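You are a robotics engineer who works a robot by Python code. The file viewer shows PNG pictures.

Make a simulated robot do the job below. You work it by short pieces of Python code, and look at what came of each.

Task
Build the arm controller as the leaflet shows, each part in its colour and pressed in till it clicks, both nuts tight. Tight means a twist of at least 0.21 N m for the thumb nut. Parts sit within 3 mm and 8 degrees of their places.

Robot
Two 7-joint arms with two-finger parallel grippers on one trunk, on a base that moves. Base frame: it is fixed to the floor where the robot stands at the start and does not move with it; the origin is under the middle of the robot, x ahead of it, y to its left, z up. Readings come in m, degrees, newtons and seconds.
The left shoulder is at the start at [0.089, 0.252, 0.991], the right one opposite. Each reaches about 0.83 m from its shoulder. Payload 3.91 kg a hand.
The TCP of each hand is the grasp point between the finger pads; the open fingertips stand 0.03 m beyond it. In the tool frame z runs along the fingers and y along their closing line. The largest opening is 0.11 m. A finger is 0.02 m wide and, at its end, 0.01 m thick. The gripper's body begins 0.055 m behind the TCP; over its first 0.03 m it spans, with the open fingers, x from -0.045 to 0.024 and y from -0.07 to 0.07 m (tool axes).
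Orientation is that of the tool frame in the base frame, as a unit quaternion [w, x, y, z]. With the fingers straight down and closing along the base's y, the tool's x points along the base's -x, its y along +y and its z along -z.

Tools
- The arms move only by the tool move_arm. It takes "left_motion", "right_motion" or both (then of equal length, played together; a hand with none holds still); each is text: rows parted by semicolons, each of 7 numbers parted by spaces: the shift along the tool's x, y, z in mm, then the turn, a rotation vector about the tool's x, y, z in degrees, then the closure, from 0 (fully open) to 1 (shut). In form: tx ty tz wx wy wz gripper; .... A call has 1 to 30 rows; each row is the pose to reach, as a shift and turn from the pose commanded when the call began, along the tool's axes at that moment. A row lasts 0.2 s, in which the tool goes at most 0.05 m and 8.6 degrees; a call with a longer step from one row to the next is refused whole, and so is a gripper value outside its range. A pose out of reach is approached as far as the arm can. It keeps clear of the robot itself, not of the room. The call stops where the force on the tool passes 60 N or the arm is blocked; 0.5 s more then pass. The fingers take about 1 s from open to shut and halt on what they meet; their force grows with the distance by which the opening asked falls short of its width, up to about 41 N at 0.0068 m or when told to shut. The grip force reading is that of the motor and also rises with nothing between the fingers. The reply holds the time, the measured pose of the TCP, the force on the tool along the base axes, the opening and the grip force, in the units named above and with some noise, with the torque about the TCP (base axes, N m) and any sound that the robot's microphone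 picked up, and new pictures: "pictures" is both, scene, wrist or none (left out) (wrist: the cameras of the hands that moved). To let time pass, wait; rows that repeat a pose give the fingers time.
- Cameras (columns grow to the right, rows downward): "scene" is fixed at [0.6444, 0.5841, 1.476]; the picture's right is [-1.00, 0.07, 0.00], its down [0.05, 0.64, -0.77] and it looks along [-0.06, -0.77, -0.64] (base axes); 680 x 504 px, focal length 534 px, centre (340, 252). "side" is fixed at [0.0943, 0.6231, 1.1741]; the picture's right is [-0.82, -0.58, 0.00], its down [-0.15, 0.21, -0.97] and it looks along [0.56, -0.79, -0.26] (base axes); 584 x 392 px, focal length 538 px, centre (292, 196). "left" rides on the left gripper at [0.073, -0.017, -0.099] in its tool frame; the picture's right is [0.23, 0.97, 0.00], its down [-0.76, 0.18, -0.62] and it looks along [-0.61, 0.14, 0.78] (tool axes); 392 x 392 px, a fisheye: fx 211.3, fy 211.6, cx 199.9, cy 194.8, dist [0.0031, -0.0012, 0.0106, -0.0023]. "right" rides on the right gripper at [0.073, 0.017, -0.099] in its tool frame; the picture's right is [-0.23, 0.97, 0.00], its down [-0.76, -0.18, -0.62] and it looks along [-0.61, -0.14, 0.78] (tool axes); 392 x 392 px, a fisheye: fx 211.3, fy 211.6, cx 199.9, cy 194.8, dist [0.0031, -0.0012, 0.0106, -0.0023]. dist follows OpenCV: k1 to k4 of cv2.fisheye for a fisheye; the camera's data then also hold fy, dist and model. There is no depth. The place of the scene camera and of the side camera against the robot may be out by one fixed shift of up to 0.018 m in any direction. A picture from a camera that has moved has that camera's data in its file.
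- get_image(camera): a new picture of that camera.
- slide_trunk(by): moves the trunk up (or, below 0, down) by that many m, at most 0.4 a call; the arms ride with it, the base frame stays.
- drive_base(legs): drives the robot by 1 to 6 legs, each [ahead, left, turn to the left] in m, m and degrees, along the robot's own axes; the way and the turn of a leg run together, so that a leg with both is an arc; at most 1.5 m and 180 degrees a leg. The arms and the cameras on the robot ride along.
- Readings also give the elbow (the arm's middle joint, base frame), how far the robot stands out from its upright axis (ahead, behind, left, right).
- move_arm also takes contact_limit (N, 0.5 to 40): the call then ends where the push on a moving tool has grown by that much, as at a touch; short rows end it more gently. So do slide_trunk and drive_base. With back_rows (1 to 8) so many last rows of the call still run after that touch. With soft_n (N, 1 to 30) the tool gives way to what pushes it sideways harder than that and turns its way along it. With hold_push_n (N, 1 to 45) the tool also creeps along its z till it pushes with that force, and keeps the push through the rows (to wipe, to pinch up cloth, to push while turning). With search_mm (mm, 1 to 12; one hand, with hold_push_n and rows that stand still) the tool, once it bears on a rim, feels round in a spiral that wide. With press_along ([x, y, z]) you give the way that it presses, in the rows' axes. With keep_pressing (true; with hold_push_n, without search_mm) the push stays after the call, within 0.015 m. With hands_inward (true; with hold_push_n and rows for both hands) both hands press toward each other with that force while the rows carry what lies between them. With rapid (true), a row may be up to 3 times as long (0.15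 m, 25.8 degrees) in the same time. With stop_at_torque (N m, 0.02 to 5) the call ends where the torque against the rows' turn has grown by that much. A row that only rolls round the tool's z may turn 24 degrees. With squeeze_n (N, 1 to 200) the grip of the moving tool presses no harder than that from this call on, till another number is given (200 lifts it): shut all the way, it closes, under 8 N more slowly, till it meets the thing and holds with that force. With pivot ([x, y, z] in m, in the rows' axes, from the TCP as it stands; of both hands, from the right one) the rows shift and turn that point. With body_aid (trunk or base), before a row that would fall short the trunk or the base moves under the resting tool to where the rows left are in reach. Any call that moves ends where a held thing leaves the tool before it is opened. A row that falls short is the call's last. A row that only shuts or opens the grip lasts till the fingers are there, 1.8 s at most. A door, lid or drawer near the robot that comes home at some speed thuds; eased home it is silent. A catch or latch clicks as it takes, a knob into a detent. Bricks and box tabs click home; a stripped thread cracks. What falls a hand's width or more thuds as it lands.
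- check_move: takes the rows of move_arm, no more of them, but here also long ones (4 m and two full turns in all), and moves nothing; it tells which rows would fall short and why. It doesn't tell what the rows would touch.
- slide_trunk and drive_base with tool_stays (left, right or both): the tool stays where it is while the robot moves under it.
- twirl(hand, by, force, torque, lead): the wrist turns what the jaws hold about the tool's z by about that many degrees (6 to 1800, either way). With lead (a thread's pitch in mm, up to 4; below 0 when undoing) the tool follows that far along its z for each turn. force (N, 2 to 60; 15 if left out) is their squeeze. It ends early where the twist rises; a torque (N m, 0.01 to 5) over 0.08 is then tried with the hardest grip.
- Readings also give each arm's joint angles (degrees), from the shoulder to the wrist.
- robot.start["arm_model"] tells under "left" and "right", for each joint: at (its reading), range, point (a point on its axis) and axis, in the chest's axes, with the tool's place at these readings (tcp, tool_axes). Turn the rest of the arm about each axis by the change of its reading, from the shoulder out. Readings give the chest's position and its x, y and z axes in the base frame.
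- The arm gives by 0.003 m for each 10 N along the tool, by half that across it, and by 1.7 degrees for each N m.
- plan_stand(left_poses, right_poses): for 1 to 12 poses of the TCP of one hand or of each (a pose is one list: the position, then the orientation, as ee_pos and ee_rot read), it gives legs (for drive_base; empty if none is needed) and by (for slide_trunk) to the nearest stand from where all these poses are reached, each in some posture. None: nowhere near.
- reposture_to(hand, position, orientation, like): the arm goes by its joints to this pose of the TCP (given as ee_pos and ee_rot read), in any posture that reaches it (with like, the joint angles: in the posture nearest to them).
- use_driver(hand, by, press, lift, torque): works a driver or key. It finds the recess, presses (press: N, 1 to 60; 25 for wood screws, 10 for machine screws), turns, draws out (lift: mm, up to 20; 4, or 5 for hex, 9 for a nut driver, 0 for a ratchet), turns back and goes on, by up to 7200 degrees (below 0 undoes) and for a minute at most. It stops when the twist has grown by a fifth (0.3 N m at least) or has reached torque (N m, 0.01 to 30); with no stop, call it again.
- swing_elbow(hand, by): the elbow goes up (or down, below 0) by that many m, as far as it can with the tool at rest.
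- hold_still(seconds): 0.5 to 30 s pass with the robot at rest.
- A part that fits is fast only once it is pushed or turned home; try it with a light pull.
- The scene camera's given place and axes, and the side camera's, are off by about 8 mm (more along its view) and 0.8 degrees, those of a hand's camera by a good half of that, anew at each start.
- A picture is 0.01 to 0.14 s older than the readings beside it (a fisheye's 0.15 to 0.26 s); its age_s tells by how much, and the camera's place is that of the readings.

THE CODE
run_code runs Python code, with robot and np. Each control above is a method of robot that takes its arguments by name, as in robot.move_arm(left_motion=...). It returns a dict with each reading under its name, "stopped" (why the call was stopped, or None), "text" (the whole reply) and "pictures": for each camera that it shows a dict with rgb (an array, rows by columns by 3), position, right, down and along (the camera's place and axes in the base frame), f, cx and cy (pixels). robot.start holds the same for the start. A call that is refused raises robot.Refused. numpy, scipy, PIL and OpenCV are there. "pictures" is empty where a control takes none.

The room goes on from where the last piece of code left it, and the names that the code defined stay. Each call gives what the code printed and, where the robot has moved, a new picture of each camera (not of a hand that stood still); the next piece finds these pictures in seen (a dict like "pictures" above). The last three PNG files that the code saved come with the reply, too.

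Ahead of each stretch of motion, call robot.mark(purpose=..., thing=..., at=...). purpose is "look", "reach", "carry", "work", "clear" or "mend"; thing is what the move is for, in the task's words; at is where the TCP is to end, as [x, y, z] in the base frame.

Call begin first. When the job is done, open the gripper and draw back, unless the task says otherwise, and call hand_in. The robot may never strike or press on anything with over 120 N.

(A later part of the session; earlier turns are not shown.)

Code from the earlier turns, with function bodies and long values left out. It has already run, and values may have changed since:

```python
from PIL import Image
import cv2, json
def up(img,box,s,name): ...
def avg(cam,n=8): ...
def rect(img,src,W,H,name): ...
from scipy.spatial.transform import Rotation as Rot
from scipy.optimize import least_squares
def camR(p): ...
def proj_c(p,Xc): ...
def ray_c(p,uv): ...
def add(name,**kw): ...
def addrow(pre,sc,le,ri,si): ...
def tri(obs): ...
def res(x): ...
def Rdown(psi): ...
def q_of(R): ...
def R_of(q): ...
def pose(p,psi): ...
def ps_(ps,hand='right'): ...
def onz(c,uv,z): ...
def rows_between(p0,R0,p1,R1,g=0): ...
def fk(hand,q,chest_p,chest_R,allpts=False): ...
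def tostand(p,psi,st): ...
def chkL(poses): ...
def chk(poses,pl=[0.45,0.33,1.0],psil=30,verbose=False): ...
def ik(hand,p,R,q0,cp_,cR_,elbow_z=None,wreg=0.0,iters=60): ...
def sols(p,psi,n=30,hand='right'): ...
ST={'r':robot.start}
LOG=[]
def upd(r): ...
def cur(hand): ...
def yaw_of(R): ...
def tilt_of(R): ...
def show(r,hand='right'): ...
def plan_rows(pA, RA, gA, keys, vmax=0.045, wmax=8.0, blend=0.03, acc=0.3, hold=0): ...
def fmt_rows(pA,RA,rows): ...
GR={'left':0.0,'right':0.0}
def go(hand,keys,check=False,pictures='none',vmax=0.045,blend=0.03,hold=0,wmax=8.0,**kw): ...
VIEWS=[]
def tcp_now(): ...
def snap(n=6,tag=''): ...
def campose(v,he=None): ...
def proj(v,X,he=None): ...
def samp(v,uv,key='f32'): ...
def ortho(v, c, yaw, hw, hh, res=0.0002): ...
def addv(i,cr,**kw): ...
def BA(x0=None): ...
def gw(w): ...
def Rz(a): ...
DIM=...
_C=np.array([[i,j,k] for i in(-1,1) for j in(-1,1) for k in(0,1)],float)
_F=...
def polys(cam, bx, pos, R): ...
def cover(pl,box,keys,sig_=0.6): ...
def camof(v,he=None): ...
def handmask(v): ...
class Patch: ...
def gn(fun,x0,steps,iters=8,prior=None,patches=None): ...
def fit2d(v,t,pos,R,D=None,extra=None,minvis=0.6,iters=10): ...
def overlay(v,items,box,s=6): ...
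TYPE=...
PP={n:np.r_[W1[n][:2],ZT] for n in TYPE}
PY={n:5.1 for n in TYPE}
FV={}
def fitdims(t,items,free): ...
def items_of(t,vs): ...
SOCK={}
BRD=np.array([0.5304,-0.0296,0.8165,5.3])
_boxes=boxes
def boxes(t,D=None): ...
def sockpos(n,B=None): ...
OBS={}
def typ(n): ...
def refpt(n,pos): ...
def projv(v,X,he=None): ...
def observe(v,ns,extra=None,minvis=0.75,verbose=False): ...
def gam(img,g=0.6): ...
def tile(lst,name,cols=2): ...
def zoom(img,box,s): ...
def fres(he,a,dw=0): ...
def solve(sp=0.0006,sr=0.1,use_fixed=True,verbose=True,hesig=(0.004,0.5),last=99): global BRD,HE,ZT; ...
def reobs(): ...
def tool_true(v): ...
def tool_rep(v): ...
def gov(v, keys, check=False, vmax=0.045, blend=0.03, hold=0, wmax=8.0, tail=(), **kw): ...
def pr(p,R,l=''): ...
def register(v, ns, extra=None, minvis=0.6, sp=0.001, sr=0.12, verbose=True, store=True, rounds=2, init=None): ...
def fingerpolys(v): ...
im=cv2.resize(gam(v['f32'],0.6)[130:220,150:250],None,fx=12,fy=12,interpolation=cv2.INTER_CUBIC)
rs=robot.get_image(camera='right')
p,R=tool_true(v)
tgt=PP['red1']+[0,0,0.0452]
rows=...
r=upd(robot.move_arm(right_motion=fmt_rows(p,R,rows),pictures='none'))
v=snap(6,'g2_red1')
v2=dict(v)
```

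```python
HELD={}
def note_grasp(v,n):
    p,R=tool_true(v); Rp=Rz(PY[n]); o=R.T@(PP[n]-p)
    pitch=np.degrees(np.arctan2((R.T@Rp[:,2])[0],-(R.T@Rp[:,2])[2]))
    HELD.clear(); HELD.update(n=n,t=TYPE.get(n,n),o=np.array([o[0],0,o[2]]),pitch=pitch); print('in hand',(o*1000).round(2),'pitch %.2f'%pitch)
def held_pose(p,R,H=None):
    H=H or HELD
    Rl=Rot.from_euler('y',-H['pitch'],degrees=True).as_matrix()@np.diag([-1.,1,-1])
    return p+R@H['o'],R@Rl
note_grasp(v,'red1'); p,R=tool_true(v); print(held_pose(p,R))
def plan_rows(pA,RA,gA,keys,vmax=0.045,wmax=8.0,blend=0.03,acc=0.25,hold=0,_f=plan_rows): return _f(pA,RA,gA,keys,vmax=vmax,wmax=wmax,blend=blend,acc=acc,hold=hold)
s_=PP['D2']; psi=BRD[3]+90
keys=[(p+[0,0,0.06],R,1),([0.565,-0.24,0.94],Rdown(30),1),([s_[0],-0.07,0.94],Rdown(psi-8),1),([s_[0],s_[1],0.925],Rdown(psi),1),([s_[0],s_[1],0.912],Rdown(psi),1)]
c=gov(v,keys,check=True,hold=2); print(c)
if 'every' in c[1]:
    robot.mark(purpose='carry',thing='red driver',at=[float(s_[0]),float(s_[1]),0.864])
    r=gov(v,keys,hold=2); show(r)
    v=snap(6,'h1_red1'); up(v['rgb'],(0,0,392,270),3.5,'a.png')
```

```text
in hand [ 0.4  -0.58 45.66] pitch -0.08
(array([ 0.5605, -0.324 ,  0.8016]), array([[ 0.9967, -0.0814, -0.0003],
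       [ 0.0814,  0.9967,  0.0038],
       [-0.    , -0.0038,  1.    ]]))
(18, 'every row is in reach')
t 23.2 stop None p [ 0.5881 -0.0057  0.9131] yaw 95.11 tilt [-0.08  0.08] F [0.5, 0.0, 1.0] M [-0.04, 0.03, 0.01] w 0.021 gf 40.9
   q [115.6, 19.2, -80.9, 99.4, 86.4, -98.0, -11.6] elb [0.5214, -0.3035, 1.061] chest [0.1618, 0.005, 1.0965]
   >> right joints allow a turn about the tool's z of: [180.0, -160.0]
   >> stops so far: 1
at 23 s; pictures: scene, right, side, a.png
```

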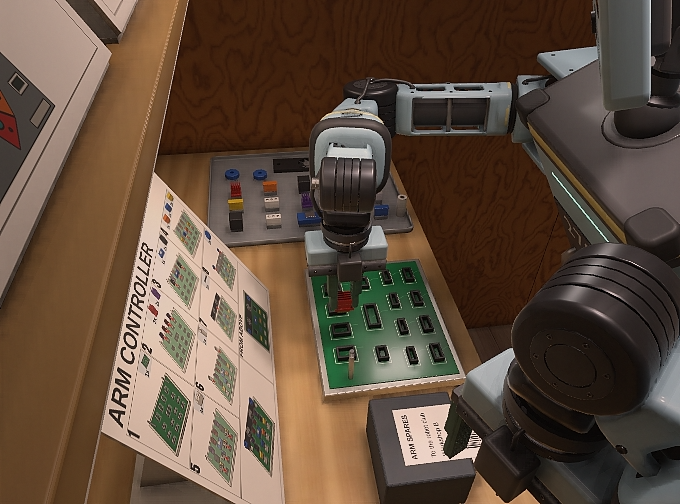

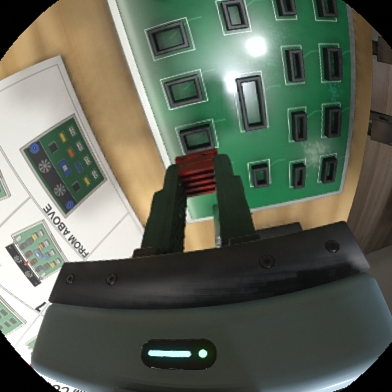

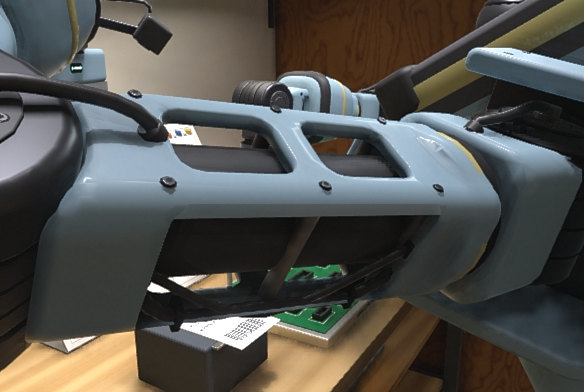

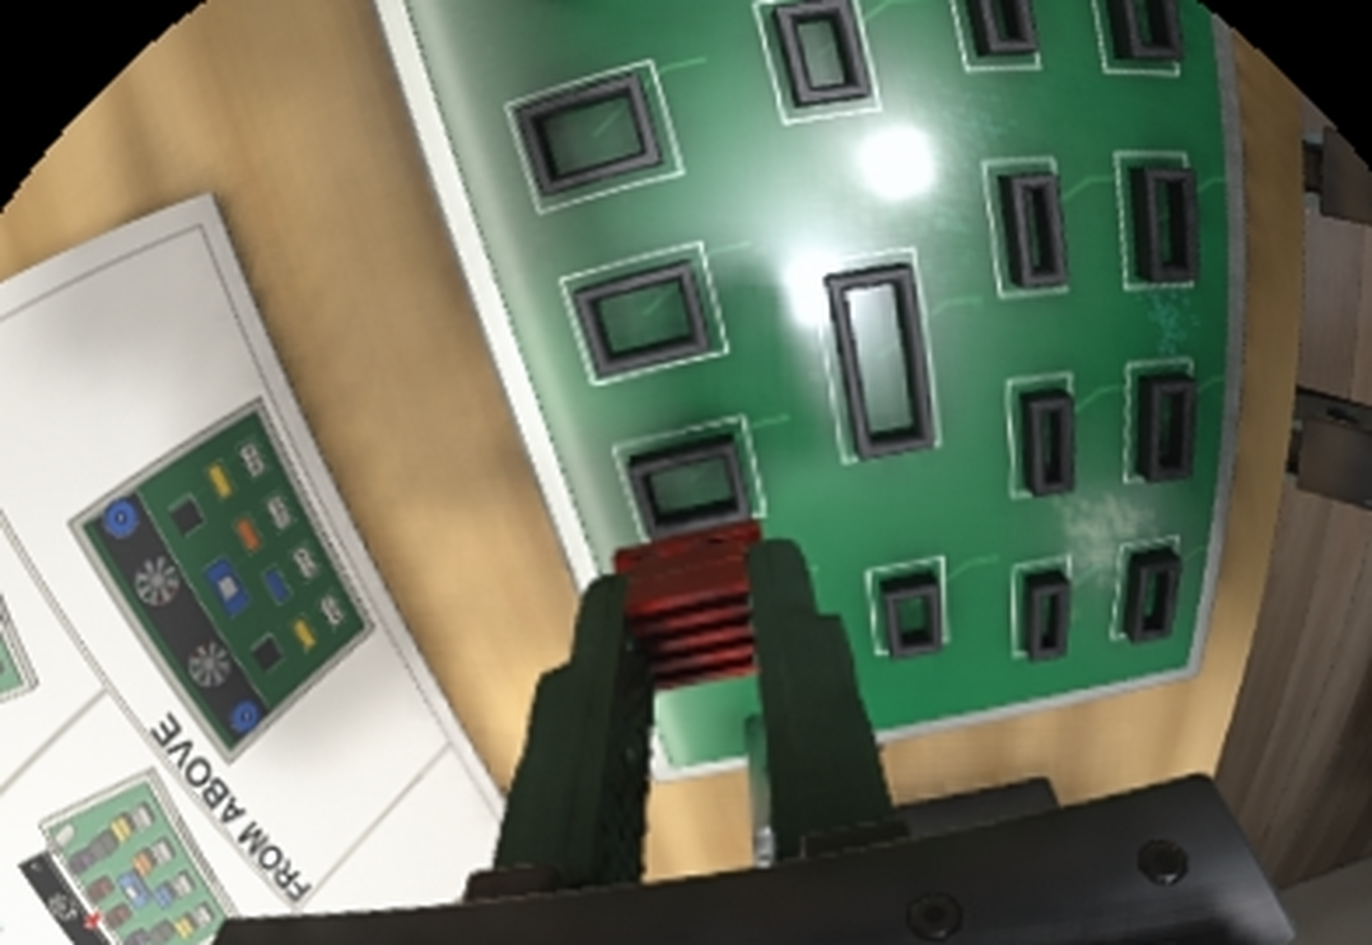

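```python
for t in('sT','sF','sD','sR','sC'): DIM[t].setdefault('g',3.0)
def boxes(t,D=None):
    if t in('sT','sF','sD','sR','sC'):
        d=D or DIM[t]; b=[x[:6]+(10,) for x in _boxes('sock',d)]; a=d['ix']/2+d['w']+d['g']; c=d['iy']/2+d['w']+d['g']; lw=0.7
        return [(a,0,lw,2*c+lw,-0.01,0,11),(-a,0,lw,2*c+lw,-0.01,0,11),(0,c,2*a,lw,-0.01,0,11),(0,-c,2*a,lw,-0.01,0,11)]+b
    return _boxes(t,D)
def polys(cam,bx,pos,R):
    intr,t,Rc=cam; tl=R.T@(t-pos)*1000; out=[]; tops=[]
    order=sorted(bx,key=lambda b:(b[4],-np.hypot(b[0]-tl[0],b[1]-tl[1])))
    for b in order:
        L=np.c_[b[0]+_C[:,0]*b[2]/2,b[1]+_C[:,1]*b[3]/2,b[4]+_C[:,2]*(b[5]-b[4])]
        uv=proj_c(intr,((L/1000)@R.T+pos-t)@Rc)
        for k,(idx,n) in _F.items():
            if np.dot(tl-L[idx[0]],n)>0:
                key=(b[6],k)
                if b[6]==11 and k!='+z': continue
                if b[6]==10:
                    if k=='+z': tops.append((key,uv[idx])); continue
                    key=(10,'side')
                out.append((key,uv[idx]))
    return out+tops
def heldmask(v):
    p,R=tool_true(v); pp_,Rp=held_pose(p,R); m=np.zeros((392,392),np.uint8)
    for k,q in polys(camof(v),boxes(HELD['t'])[1:],pp_,Rp): cv2.fillConvexPoly(m,np.round(q-0.5).astype(np.int32),1)
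    return cv2.dilate(m,np.ones((5,5),np.uint8))>0
ex=heldmask(v)
register(v,list(SOCK),extra=ex,sp=0.002,sr=0.2)
for t in ('sT','sF','sD','sR','sC'):
    fitdims(t,[(w,n) for w in (v,) for n in SOCK if SOCK[n][2]==t and n not in('D2','D3')],['ix','iy','w','g'])
register(v,list(SOCK),extra=ex,sp=0.002,sr=0.2); pr(*tool_true(v),'true')
Image.fromarray(overlay(v,[polys(camof(v),boxes(typ(n)),PP[n],Rz(PY[n])) for n in SOCK],(130,0,360,210),6)).save('a.png')
```

```text
reg h1_red1 d [ 0.3 -3.5 -1.2] [-0.04  0.19  0.01] T1(0.1,0.4) F1(-0.3,-0.2) T2(0.2,0.3) F2(-0.2,-0.5) T3(0.2,0.2) F3(0.1,-0.3)
sT {'ix': 8.2, 'iy': 23.1, 'w': 3.7, 'h': 8.5, 'g': 3.4} [5.2 5.6]
sF {'ix': 6.9, 'iy': 24.0, 'w': 3.5, 'h': 8.2, 'g': 3.0} []
sD {'ix': 23.0, 'iy': 16.0, 'w': 3.4, 'h': 8.3, 'g': 3.0} []
sR {'ix': 12.7, 'iy': 18.2, 'w': 3.2, 'h': 8.0, 'g': 3.0} []
sC {'ix': 13.0, 'iy': 39.4, 'w': 3.9, 'h': 8.5, 'g': 3.0} []
reg h1_red1 d [ 0.3 -3.5 -1.3] [-0.01  0.18  0.02] T1(0.0,0.3) F1(-0.3,-0.2) T2(0.2,0.3) F2(-0.2,-0.5) T3(0.2,0.3) F3(0.1,-0.3)
true [ 0.5897 -0.0077  0.9129] yaw 95.26 tilt [-0.2   0.13]
at 23 s; pictures: a.png
```

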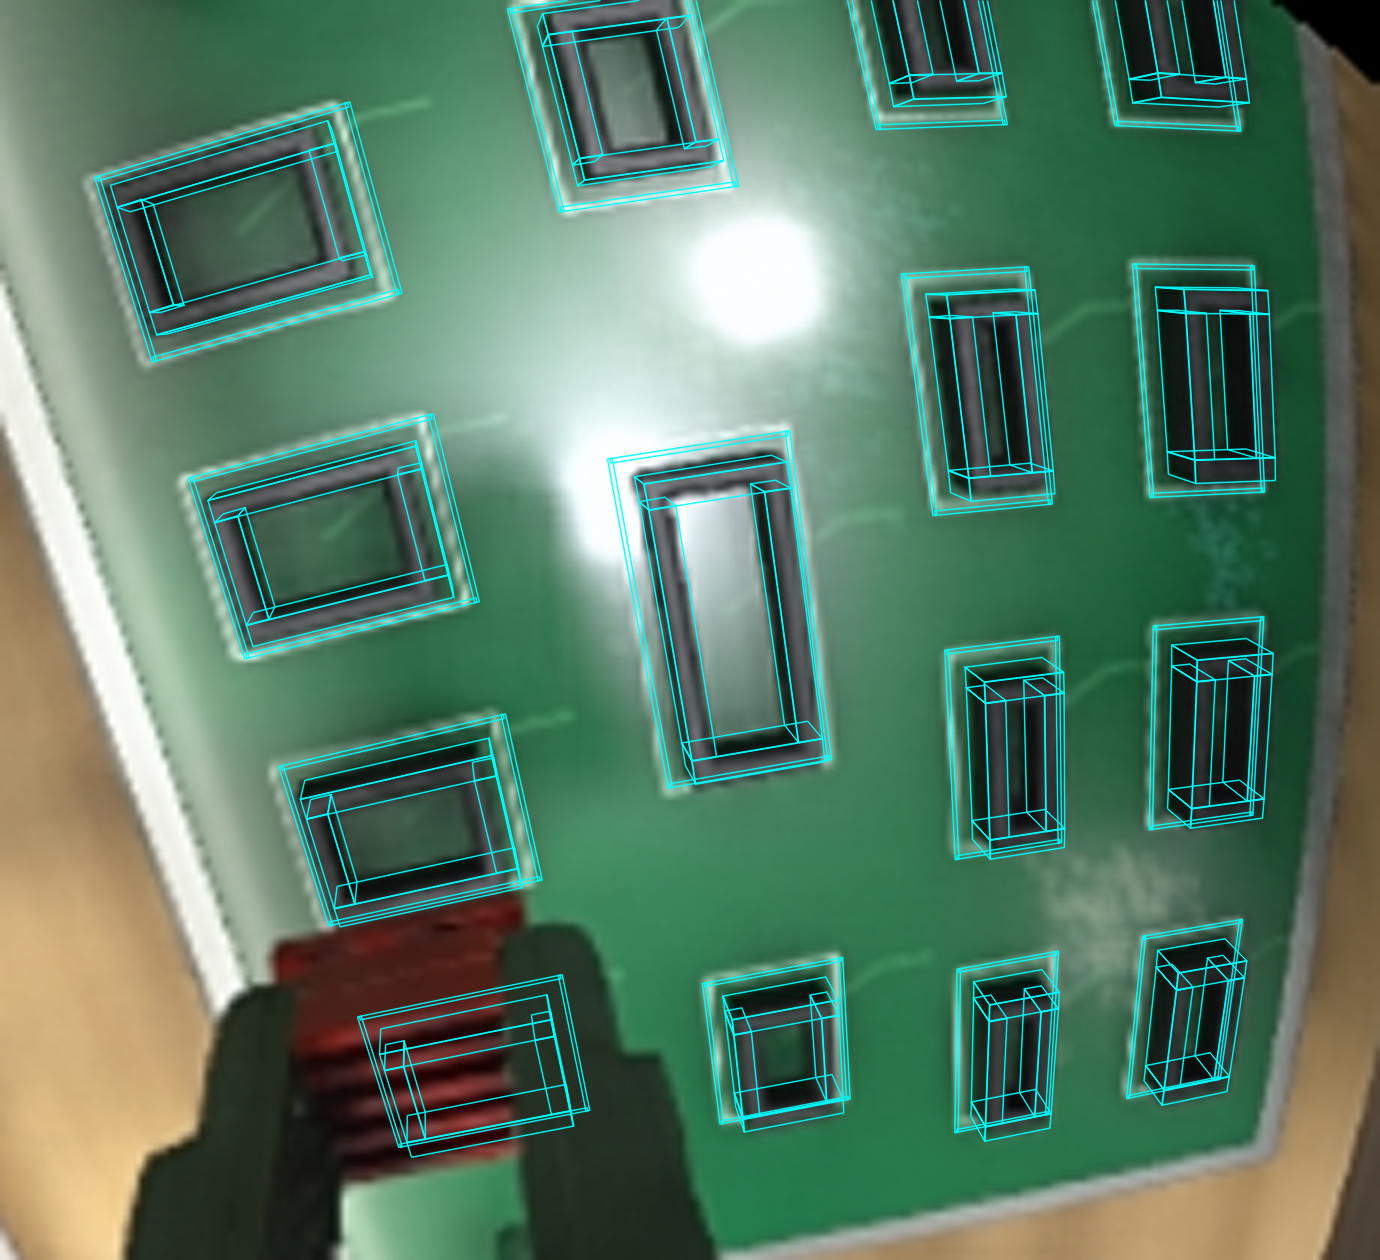

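```python
def _pinit(s,v,pl,margin=3,extra=None):
    s.v=v; allq=np.vstack([q for k,q in pl]); H,Wd=v['rgb'].shape[:2]
    x0,y0=np.floor(allq.min(0)).astype(int)-margin-2; x1,y1=np.ceil(allq.max(0)).astype(int)+margin+2
    s.ok=False; s.vis=0
    if x1<8 or y1<8 or x0>Wd-8 or y0>H-8 or x1-x0>260 or y1-y0>260: return
    s.box=(max(x0,0),max(y0,0),min(x1,Wd),min(y1,H)); s.keys=list(dict.fromkeys(k for k,q in pl))
    x0,y0,x1,y1=s.box
    if 'hm' not in v: v['hm']=handmask(v)
    hull=cv2.convexHull(allq.astype(np.float32))[:,0]; sil=np.zeros((y1-y0,x1-x0),np.uint8)
    cv2.fillConvexPoly(sil,np.round((hull-[x0,y0]-0.5)*16).astype(np.int32),1,8,4)
    m=cv2.dilate(sil,cv2.getStructuringElement(cv2.MORPH_ELLIPSE,(2*margin+1,)*2))>0
    hm=v['hm'][y0:y1,x0:x1]
    if extra is None: extra=v.get('extra')
    if extra is not None: hm=hm|extra[y0:y1,x0:x1]
    full=cv2.contourArea(hull)
    s.vis=((sil>0)&~hm).sum()/max(full,1); s.m=m&~hm; s.I=v['f32'][y0:y1,x0:x1][s.m].astype(float)
    yy,xx=np.mgrid[y0:y1,x0:x1]; s.u=((xx-xx.mean())/(x1-x0))[s.m]; s.w=((yy-yy.mean())/(y1-y0))[s.m]
    s.W=np.ones(len(s.I)); s.ok=s.m.sum()>30
Patch.__init__=_pinit
register(v,list(SOCK),extra=ex,sp=0.002,sr=0.2)
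for t in ('sT','sF','sD','sR','sC'):
    fitdims(t,[(w,n) for w in (v,VIEWS[3],FV['side']) for n in SOCK if SOCK[n][2]==t and n not in('D3',)],['ix','iy','w','g','h'])
register(v,list(SOCK),extra=ex,sp=0.002,sr=0.2); pr(*tool_true(v),'true')
OBS.clear(); reobs(); solve(sp=0.001,sr=0.12)
for w in VIEWS: print(w['tag'],'true-ee',((tool_true(w)[0]-w['tcp'])*1000).round(1),'rep-ee',((tool_rep(w)[0]-w['tcp'])*1000).round(1))
Image.fromarray(overlay(v,[polys(camof(v),boxes(typ(n)),PP[n],Rz(PY[n])) for n in SOCK],(130,0,360,210),6)).save('a.png')
```

```text
reg h1_red1 d [-1.3 -4.  -2.4] [ 0.22 -0.01 -0.07] D0(0.3,-0.3) T1(-0.0,-0.1) F1(-0.7,-0.3) D1(0.4,-0.1) T2(0.1,0.2) F2(-0.5,-0.5) D2(0.4,0.3) T3(0.1,0.4) F3(-0.3,-0.1) M0(-0.0,-0.4) M1(-0.6,0.7) M2(0.7,0.4)
sT {'ix': 8.1, 'iy': 23.1, 'w': 3.7, 'h': 8.3, 'g': 3.4} [5.1 5.2 5.7 6.2 6.5 7.9 6.5 6.5 5.5]
sF {'ix': 6.0, 'iy': 22.2, 'w': 3.2, 'h': 8.4, 'g': 3.4} [6.2 5.8 6.  6.6 6.  8.1 5.2 5.8 5.6]
sD {'ix': 21.8, 'iy': 15.6, 'w': 3.3, 'h': 8.7, 'g': 3.5} [7.8 7.3 6.4 7.2 6.4 8.3 8.8 8.5]
sR {'ix': 10.0, 'iy': 17.7, 'w': 3.3, 'h': 8.7, 'g': 3.4} [8.6 5.8 8.2 5.7 6. ]
sC {'ix': 13.5, 'iy': 41.0, 'w': 3.6, 'h': 9.0, 'g': 3.4} [8.7 5.3]
reg h1_red1 d [-1.  -4.4 -2.2] [ 0.34  0.05 -0.1 ] D0(0.5,-0.3) T1(-0.1,-0.1) F1(-0.2,-0.2) D1(0.6,-0.1) T2(-0.0,0.1) F2(-0.1,0.1) D2(0.8,0.1) T3(-0.0,0.1) F3(-0.1,0.2) M0(-0.7,-0.3) M1(-0.5,0.1) M2(0.0,0.3)
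true [ 0.5888 -0.008   0.9124] yaw 95.14 tilt [-0.07  0.49]
start      n=25 rms 0.13 [ 0.4  0.3 -0.3] [-0.04  0.    0.01] []
high       n=29 rms 0.28 [-0.5 -0.2 -0.4] [ 0.08  0.09 -0.07] []
rep        n=16 rms 0.20 [ 0.2 -0.   0.5] [-0.01  0.    0.04] [('fuseB', [0.6, 0.8])]
hoverA     n=19 rms 0.14 [ 1.1  0.1 -0.4] [ 0.03 -0.02  0.02] []
pre_red1   n=7 rms 0.10 [-0.5 -0.9  2.8] [-0.06 -0.04  0.05] []
g_red1     n=5 rms 0.10 [-0.3  1.4 -1.3] [ 0.03  0.05 -0.03] []
g2_red1    n=5 rms 0.07 [-0.   0.8 -0.1] [ 0.05 -0.02 -0.06] []
h1_red1    n=12 rms 0.42 [-0.3 -1.7 -1. ] [0.01 0.01 0.02] [('D0', [1.2, -0.4]), ('D1', [1.0, -0.4]), ('D2', [1.1, -0.1])]
scene      n=29 rms 0.20 [ -3.4 -14.6  -2. ] [0.39 0.97 0.64] [('red2', [0.2, 1.2])]
side       n=21 rms 0.10 [-11.6   5.9   2.6] [ 0.06 -0.13  0.11] []
left       n=15 rms 0.08 [-1.2  2.1  3.7] [0.29 0.33 0.26] []
HE [-1.2  -4.12  1.92] [ 0.389 -0.441  0.415] sd [0.34 0.29 0.45] [0.1  0.12 0.11]
BRD [ 0.5284 -0.0346  0.8186  5.1662] sd [0.72 0.56 0.68] ZT 0.8024 baseshift [0.0017 0.0008 0.0002]
start true-ee [ 3.   0.5 -0.2] rep-ee [ 0.8 -0.6  0.1]
high true-ee [2.  0.8 0.9] rep-ee [0.9 0.1 1.5]
rep true-ee [ 1.7  0.6 -0.9] rep-ee [-0.4 -0.3 -1.3]
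hoverA true-ee [ 0.4  0.8 -0.8] rep-ee [-0.8  0.6 -0.4]
pre_red1 true-ee [-0.9 -1.   2.8] rep-ee [-0.4 -0.1 -0.1]
g_red1 true-ee [ 1.  -0.5 -0.2] rep-ee [ 1.4 -1.9  1.2]
g2_red1 true-ee [ 1.4  0.4 -1.5] rep-ee [ 1.4 -0.4 -1.4]
h1_red1 true-ee [ 1.3 -0.2  0.1] rep-ee [1.6 1.5 1.1]
at 23 s; pictures: a.png
```

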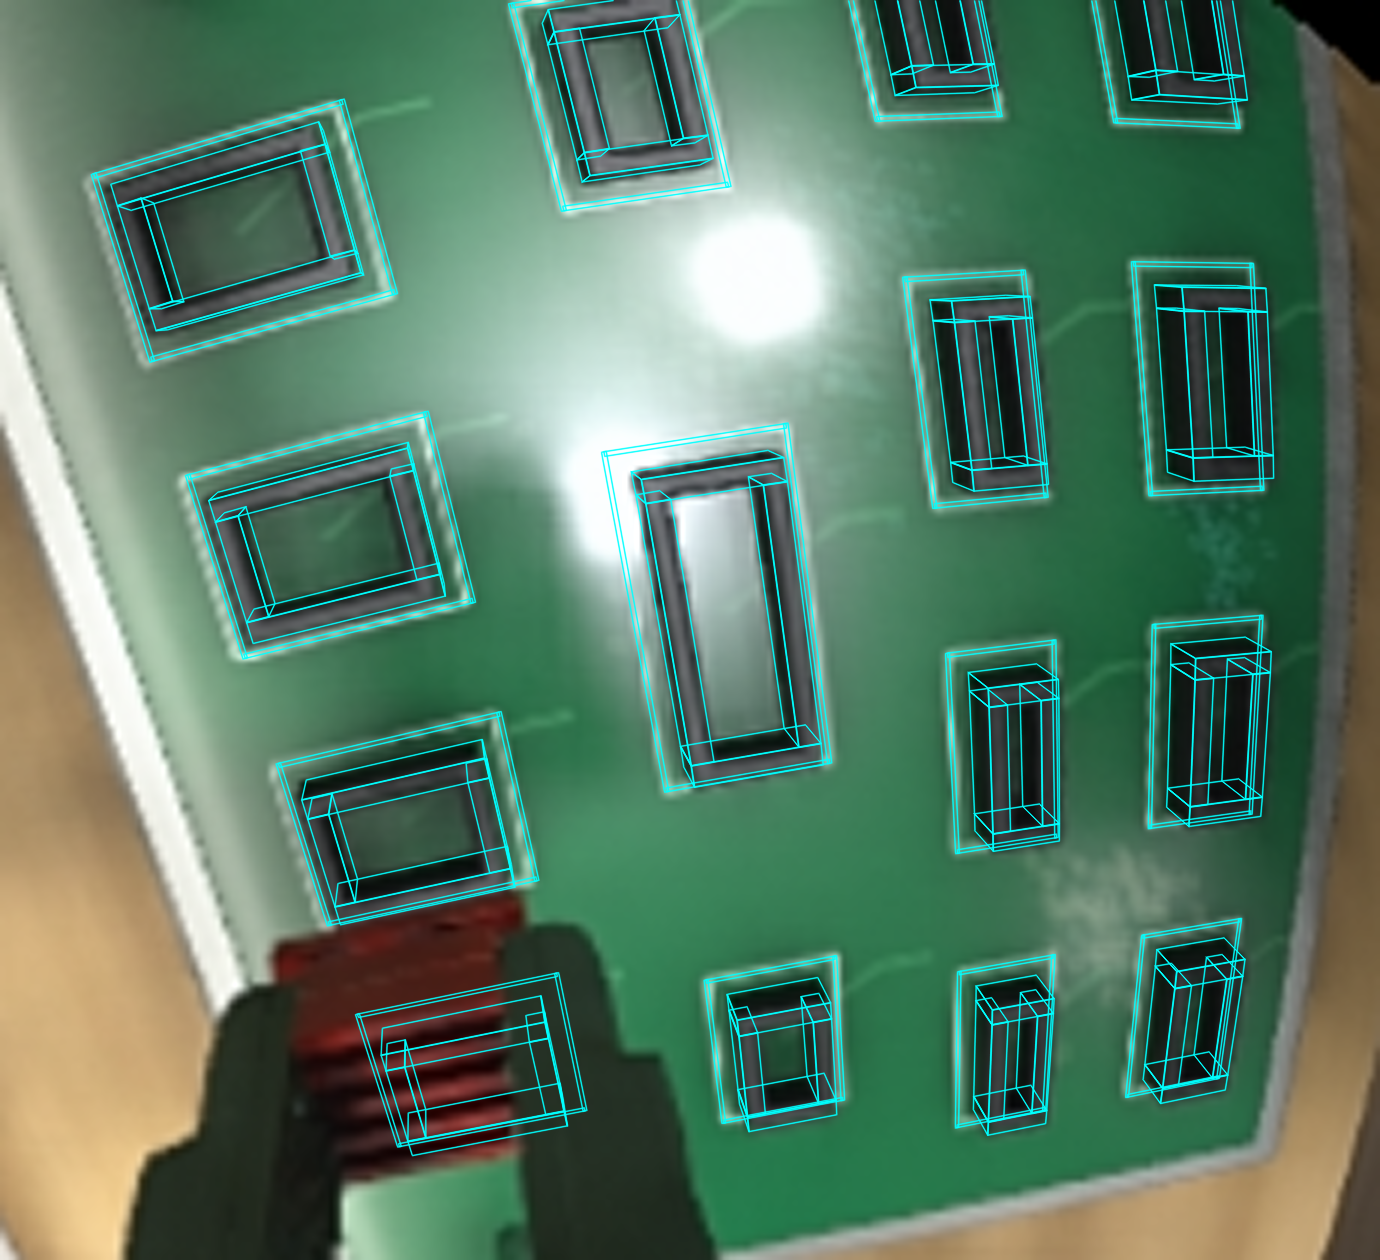

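```python
for i in range(4): SOCK['D%d'%i]=(66,-72+48*i,'sD')
solve(sp=0.001,sr=0.12)
def layout_check():
    for n in SOCK:
        ob=[(w,OBS[(w['tag'],n)]) for w in VIEWS+list(FV.values()) if (w['tag'],n) in OBS]
        s=least_squares(lambda d:np.concatenate([projv(w,refpt(n,PP[n]+Rz(BRD[3])@np.r_[d,0]/1000))[0]-u for w,u in ob]),[0.,0.])
        print(n,s.x.round(2),len(ob),end='; ')
    print()
layout_check()
def fit_held(v,verbose=True):
    p,R=tool_true(v); pp_,Rp=held_pose(p,R); cam=camof(v); bx=boxes(HELD['t'])[1:]
    m=np.zeros((392,392),bool); old=v.get('hm')
    # tight finger mask
    hm=np.zeros((392,392),np.uint8); w=v['width']/2+0.0002
    for sgn in(1,-1):
        P=np.array([[x,sgn*y,z] for x in(-0.0097,0.0097) for y in(w+0.0003,w+0.015) for z in np.linspace(-0.055,0.030,6)])
        if sgn==-1: P=np.array([[x,sgn*y,z] for x in(0.0093,0.0099) for y in(w+0.0003,w+0.015) for z in np.linspace(-0.055,0.030,6)])
        cv2.fillConvexPoly(hm,cv2.convexHull(np.round(projv(v,P@R.T+p)-0.5).astype(np.int32)),1)
    v['hm']=hm>0
    pl=polys(cam,bx,pp_,Rp); P=Patch(v,pl,margin=2,extra=m)
    mk=lambda x:polys(cam,bx,pp_+R@np.array([x[0],x[1],0])/1000,Rp)
    x,e=gn(lambda x,rw:P.res(mk(x),rw),[0,0],[0.2,0.2],10)
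    v['hm']=old
    if verbose: print('held offset (tool x,y mm)',x.round(2),'rms %.1f'%e)
    return x,mk(x)
note_grasp(VIEWS[-2],'red1')
x,pl=fit_held(VIEWS[-2]); x,pl=fit_held(v)
v2=dict(v); v2['rgb']=gam(v['f32'],0.5)
Image.fromarray(overlay(v2,[pl,polys(camof(v),boxes('sD'),PP['D2'],Rz(PY['D2']))],(155,110,245,210),10)).save('a.png')
pr(*tool_true(v),'true'); print(PP['D2'])
```

```text
start      n=25 rms 0.12 [ 0.3  0.3 -0.2] [-0.05 -0.01  0.01] []
high       n=29 rms 0.28 [-0.7 -0.2 -0.2] [ 0.07  0.08 -0.06] []
rep        n=16 rms 0.19 [ 0.4 -0.   0.5] [-0.01 -0.01  0.03] [('fuseB', [0.5, 0.8])]
hoverA     n=19 rms 0.11 [ 0.9 -0.1 -0.2] [ 0.04 -0.03  0.01] []
pre_red1   n=7 rms 0.10 [-0.5 -0.9  2.8] [-0.05 -0.04  0.04] []
g_red1     n=5 rms 0.10 [-0.2  1.4 -1.5] [ 0.03  0.05 -0.02] []
g2_red1    n=5 rms 0.07 [ 0.1  0.8 -0.3] [ 0.06 -0.01 -0.06] []
h1_red1    n=12 rms 0.10 [-0.2 -1.5 -1.1] [-0.02 -0.02  0.03] []
scene      n=29 rms 0.17 [ -1.7 -13.4   3. ] [0.58 1.01 0.61] [('red2', [0.2, 1.0])]
side       n=21 rms 0.05 [-14.5   8.    5.2] [ 0.19 -0.16  0.19] []
left       n=15 rms 0.05 [-3.5  2.5  3.1] [0.28 0.02 0.25] []
HE [-1.25 -4.31  1.94] [ 0.312 -0.427  0.425] sd [0.33 0.29 0.45] [0.1  0.12 0.11]
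BRD [ 0.5284 -0.0343  0.8182  5.1725] sd [0.72 0.55 0.67] ZT 0.8017 baseshift [ 0.0011  0.0009 -0.0004]
T0 [-0.08 -0.03] 7; F0 [0.03 0.08] 7; D0 [ 0.1 -0. ] 6; T1 [-0.05 -0.02] 8; F1 [0.03 0.1 ] 8; D1 [ 0.05 -0.01] 8; T2 [ 0.01 -0.01] 6; F2 [-0.03 -0.08] 6; D2 [-0.04 -0.09] 6; T3 [-0.06 -0.11] 6; F3 [-0.01 -0.06] 6; D3 [-0.29 -0.18] 4; M0 [-0.04 -0.02] 7; M1 [-0.09  0.11] 6; M2 [ 0.02 -0.09] 6; 
in hand [ 0.17 -0.6  45.97] pitch -0.08
held offset (tool x,y mm) [0.21 0.03] rms 8.2
held offset (tool x,y mm) [0.26 0.03] rms 7.8
true [ 0.5895 -0.0057  0.9131] yaw 95.27 tilt [-0.    0.13]
[ 0.592  -0.0044  0.8182]
at 23 s; pictures: a.png
```

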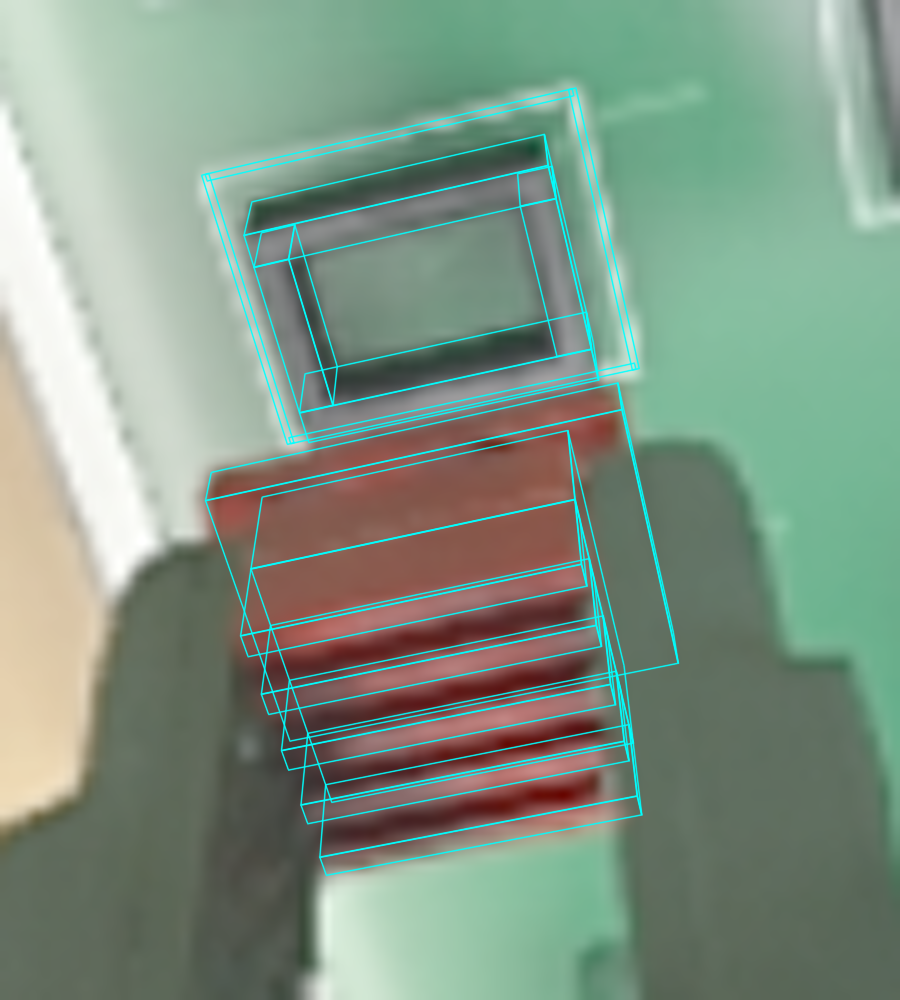

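```python
HELD['o'][:2]+=x/1000
def tool_for(pos,yaw,H=None):
    H=H or HELD
    Rl=Rot.from_euler('y',-H['pitch'],degrees=True).as_matrix()@np.diag([-1.,1,-1])
    R=Rz(yaw)@Rl.T; return np.array(pos)-R@H['o'],R
def lineup(v,sn):
    p,R=tool_true(v); pp_,Rp=held_pose(p,R); d=Rz(BRD[3]).T@(pp_-PP[sn])*1000
    yw=np.degrees(np.arctan2(Rp[1,0],Rp[0,0]))-BRD[3]-90
    print('part - socket (board x,y,z mm)',d.round(2),'yaw %.2f'%yw,'tilt',np.degrees(Rp[:2,2]).round(2)); return d,yw
FREE=list(SOCK)
def look_board(tag,n=5):
    v=snap(n,tag); ex=heldmask(v) if HELD else None
    register(v,FREE+list(PLACED),extra=ex,sp=0.0015,sr=0.12); return v
PLACED={}
pt,Rt=tool_for(PP['D2']+[0,0,0.012],BRD[3]+90)
r=gov(v,[(pt,Rt,1)],vmax=0.025,hold=2); show(r)
v=look_board('h2_red1'); lineup(v,'D2'); pr(*tool_true(v),'true'); pr(*tool_rep(v),'rep'); print(pt)
```

```text
t 24.5 stop None p [ 0.5904 -0.0053  0.8759] yaw 95.11 tilt [-0.08  0.08] F [0.1, -0.5, -0.2] M [-0.04, 0.02, 0.02] w 0.021 gf 41.4
   q [112.1, 19.1, -83.0, 98.6, 82.6, -95.2, -12.5] elb [0.5217, -0.3055, 1.0405] chest [0.1617, 0.005, 1.0965]
   >> right joints allow a turn about the tool's z of: [190.0, -160.0]
   >> stops so far: 1
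reg h2_red1 d [ 0.3 -1.2 -0.9] [ 0.04 -0.01  0.08] D0(0.2,0.0) T1(-0.1,-0.1) F1(-0.1,-0.2) D1(0.2,0.0) T2(-0.0,0.1) F2(0.0,0.0) T3(0.0,-0.0) F3(0.0,0.1) M0(-0.2,-0.2) M1(-0.1,0.2) M2(-0.0,0.1)
part - socket (board x,y,z mm) [ 0.24  0.18 11.46] yaw 0.03 tilt [-0.03 -0.15]
true [ 0.5922 -0.004   0.8756] yaw 95.20 tilt [0.02 0.22]
rep [ 0.592  -0.0028  0.8764] yaw 95.13 tilt [0.01 0.18]
[ 0.592  -0.004   0.8762]
at 25 s; pictures: scene, right, side
```

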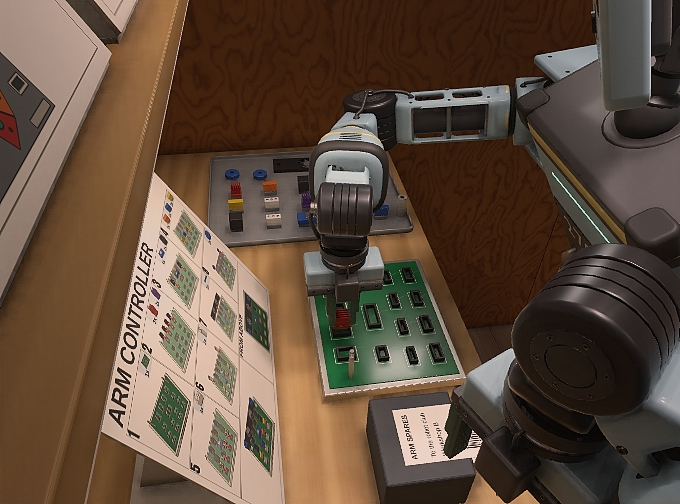

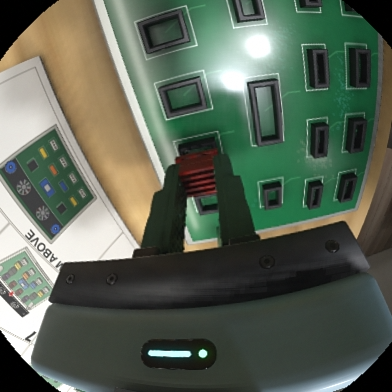

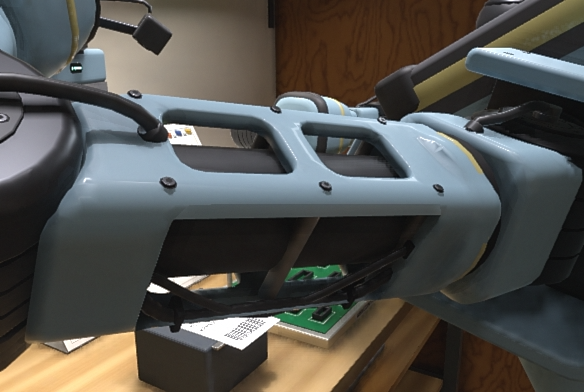

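```python
p,R=tool_true(v); pt,Rt=tool_for(PP['D2'],BRD[3]+90)
robot.mark(purpose='work',thing='press the red driver into its socket',at=[float(a) for a in pt])
zs=np.arange(p[2]-0.002,pt[2]-0.004,-0.002)
rows=[(np.r_[pt[:2],z],Rt,1) for z in zs]
r=upd(robot.move_arm(right_motion=fmt_rows(p,R,rows),contact_limit=8,pictures='none')); show(r)
v=look_board('i1_red1'); lineup(v,'D2'); fit_held(v)
```

```text
t 26.4 stop stopped in row 7 (right hand): the force on the tool changed by as much as was asked; the commanded pose now lies on the row's line, as far along as the tool got p [ 0.5904 -0.0038  0.868 ] yaw 95.11 tilt [-0.08  0.08] F [-0.3, 1.4, -2.1] M [0.02, -0.05, 0.03] w 0.021 gf 41.1
   q [112.0, 19.2, -84.3, 98.4, 82.4, -93.9, -12.5] elb [0.5205, -0.3075, 1.0402] chest [0.1617, 0.005, 1.097]
   >> right joints allow a turn about the tool's z of: [190.0, -160.0]
   >> stops so far: 1
   >> stopped in row 7 (right hand): the force on the tool changed by as much as was asked; the commanded pose now lies on the row's line, as far along as the tool got
reg i1_red1 d [-1.8 -1.2 -0.2] [0.02 0.01 0.05] D0(0.0,-0.0) T1(-0.0,-0.1) F1(-0.0,-0.2) D1(0.2,0.0) T2(0.0,0.1) F2(0.1,0.0) T3(-0.0,-0.1) F3(-0.0,0.0) M1(-0.1,0.2) M2(-0.0,0.1)
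part - socket (board x,y,z mm) [-0.15  0.41  3.66] yaw 0.03 tilt [-0.   -0.15]
held offset (tool x,y mm) [-0.03  0.96] rms 6.5
at 26 s; pictures: scene, right, side
```

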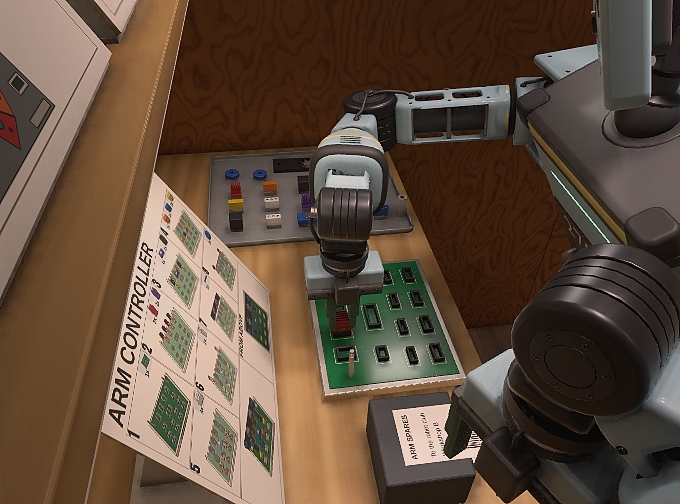

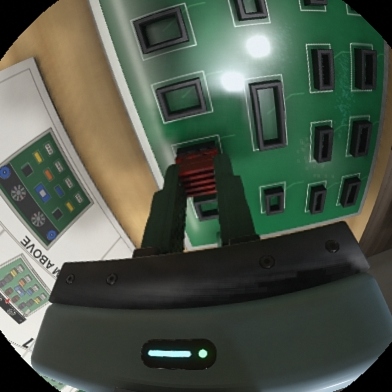

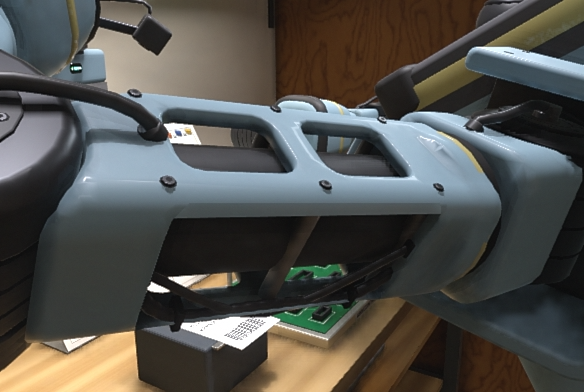

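```python
def still(n,g=1): return ';'.join(['0 0 0 0 0 0 %.4f'%g]*n)
r=upd(robot.move_arm(right_motion=still(6),hold_push_n=25,pictures='none')); show(r)
v=look_board('i2_red1'); lineup(v,'D2'); fit_held(v)
up(gam(v['f32'],0.55),(150,120,250,220),8,'a.png')
```

```text
t 27.7 stop None p [ 0.5896 -0.0046  0.863 ] yaw 95.11 tilt [ 0. -0.] F [-0.8, -3.9, 24.7] M [-0.18, 0.21, -0.02] w 0.021 gf 41.2
   q [111.5, 19.0, -84.4, 98.0, 81.8, -93.7, -12.8] elb [0.5228, -0.303, 1.0374] chest [0.1595, 0.0041, 1.0961]
   >> right joints allow a turn about the tool's z of: [190.0, -160.0]
   >> heard: snap
   >> stops so far: 1
reg i2_red1 d [-1.8 -1.2 -1. ] [ 0.06 -0.01  0.1 ] D0(0.0,-0.0) T1(-0.1,-0.1) F1(-0.1,-0.2) D1(0.2,-0.0) T2(-0.0,0.0) F2(0.0,0.0) T3(0.1,-0.1) F3(0.0,0.1) M1(-0.1,0.2) M2(-0.0,0.2)
part - socket (board x,y,z mm) [-0.05  0.46 -0.45] yaw 0.00 tilt [-0.04 -0.06]
held offset (tool x,y mm) [-0.04  0.85] rms 6.7
at 28 s; pictures: scene, right, side, a.png
```

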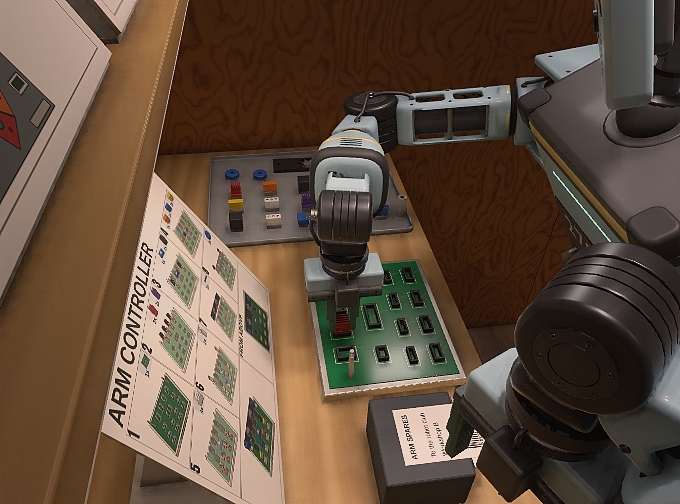

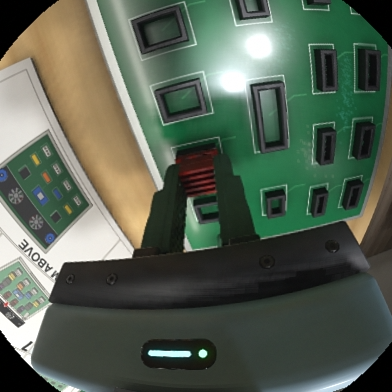

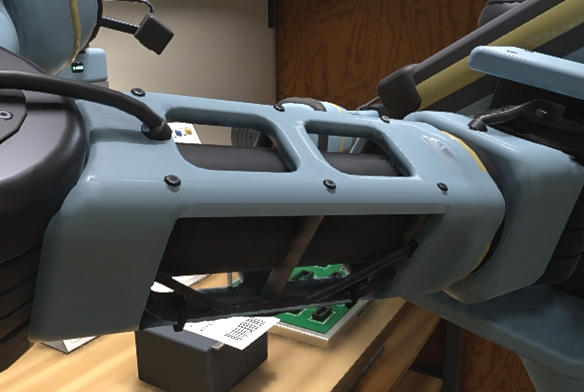

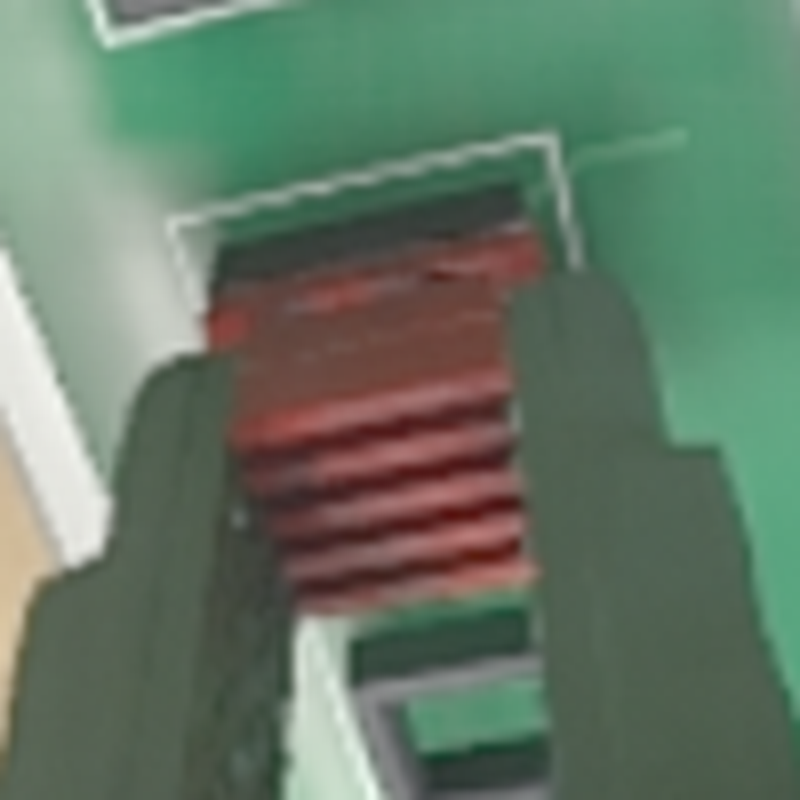

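```python
robot.mark(purpose='work',thing='light pull on the red driver',at=[float(a) for a in tool_true(v)[0]])
r=upd(robot.move_arm(right_motion=';'.join(['0 0 -1.5 0 0 0 1']*3),pictures='none')); show(r)
v=look_board('i3_red1'); lineup(v,'D2')
```

```text
t 28.4 stop None p [ 0.5896 -0.0047  0.8629] yaw 95.11 tilt [-0.08  0.08] F [0.1, -1.0, 22.3] M [-0.16, 0.18, -0.01] w 0.021 gf 41.0
   q [111.5, 19.1, -84.4, 98.1, 81.8, -93.6, -12.8] elb [0.5216, -0.3051, 1.0359] chest [0.1598, 0.0044, 1.096]
   >> right joints allow a turn about the tool's z of: [190.0, -160.0]
   >> stops so far: 1
reg i3_red1 d [-1.7 -1.2 -1. ] [ 0.05 -0.    0.09] D0(0.0,-0.0) T1(-0.1,-0.0) F1(-0.1,-0.3) D1(0.2,-0.0) T2(-0.0,0.0) F2(0.0,0.0) T3(0.0,-0.1) F3(0.0,0.0) M1(-0.1,0.2) M2(-0.0,0.1)
part - socket (board x,y,z mm) [-0.04  0.47 -0.47] yaw 0.02 tilt [-0.05 -0.14]
at 28 s; pictures: scene, side
```

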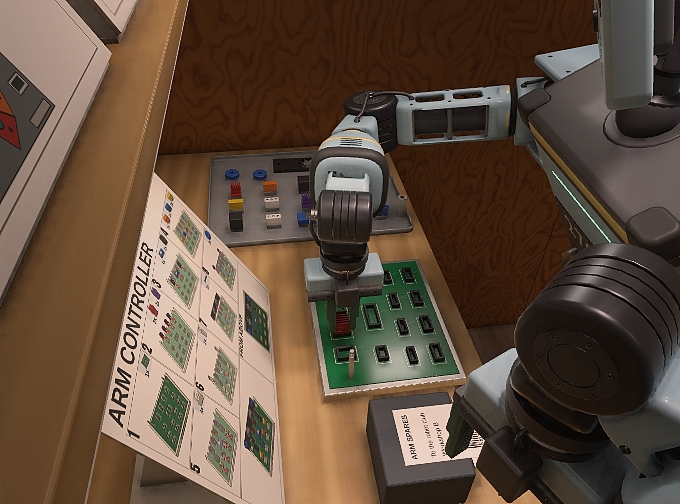

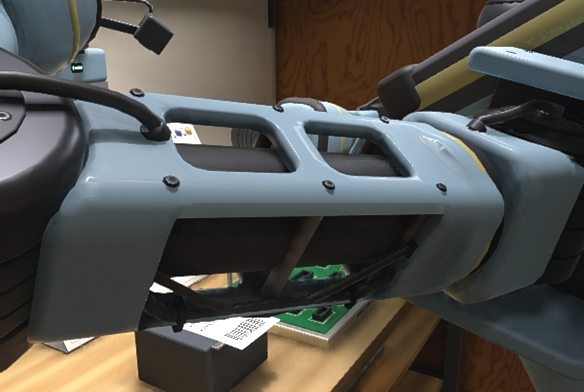

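```python
r=upd(robot.move_arm(right_motion='0 0 -5 0 0 0 1;'+';'.join(['0 0 -8 0 0 0 1']*3),pictures='none')); show(r)
v=look_board('i4_red1'); lineup(v,'D2')
for k in ('i1_red1','i2_red1','i3_red1'):
    for kk in [a for a in OBS if a[0]==k]: del OBS[kk]
VIEWS[:]=[w for w in VIEWS if w['tag'] not in('i1_red1','i2_red1','i3_red1')]
```

```text
t 29.3 stop None p [ 0.5898 -0.0046  0.863 ] yaw 94.94 tilt [-0.08 -0.08] F [-2.1, 0.2, 5.9] M [-0.08, 0.13, 0.0] w 0.021 gf 40.9
   q [111.5, 19.0, -84.3, 98.0, 82.0, -93.8, -12.9] elb [0.5203, -0.3052, 1.0394] chest [0.1596, 0.0037, 1.0975]
   >> right joints allow a turn about the tool's z of: [190.0, -160.0]
   >> stops so far: 1
reg i4_red1 d [-1.  -1.2  0.4] [ 0.07  0.01 -0.01] D0(0.1,-0.1) T1(-0.1,-0.0) F1(-0.1,-0.2) D1(0.2,-0.0) T2(0.0,0.1) F2(0.1,0.0) T3(0.0,-0.0) F3(-0.0,0.1) M1(-0.1,0.1) M2(-0.0,0.2)
part - socket (board x,y,z mm) [-0.08  0.46 -0.44] yaw 0.05 tilt [ 0.16 -0.04]
at 29 s; pictures: scene, side
```

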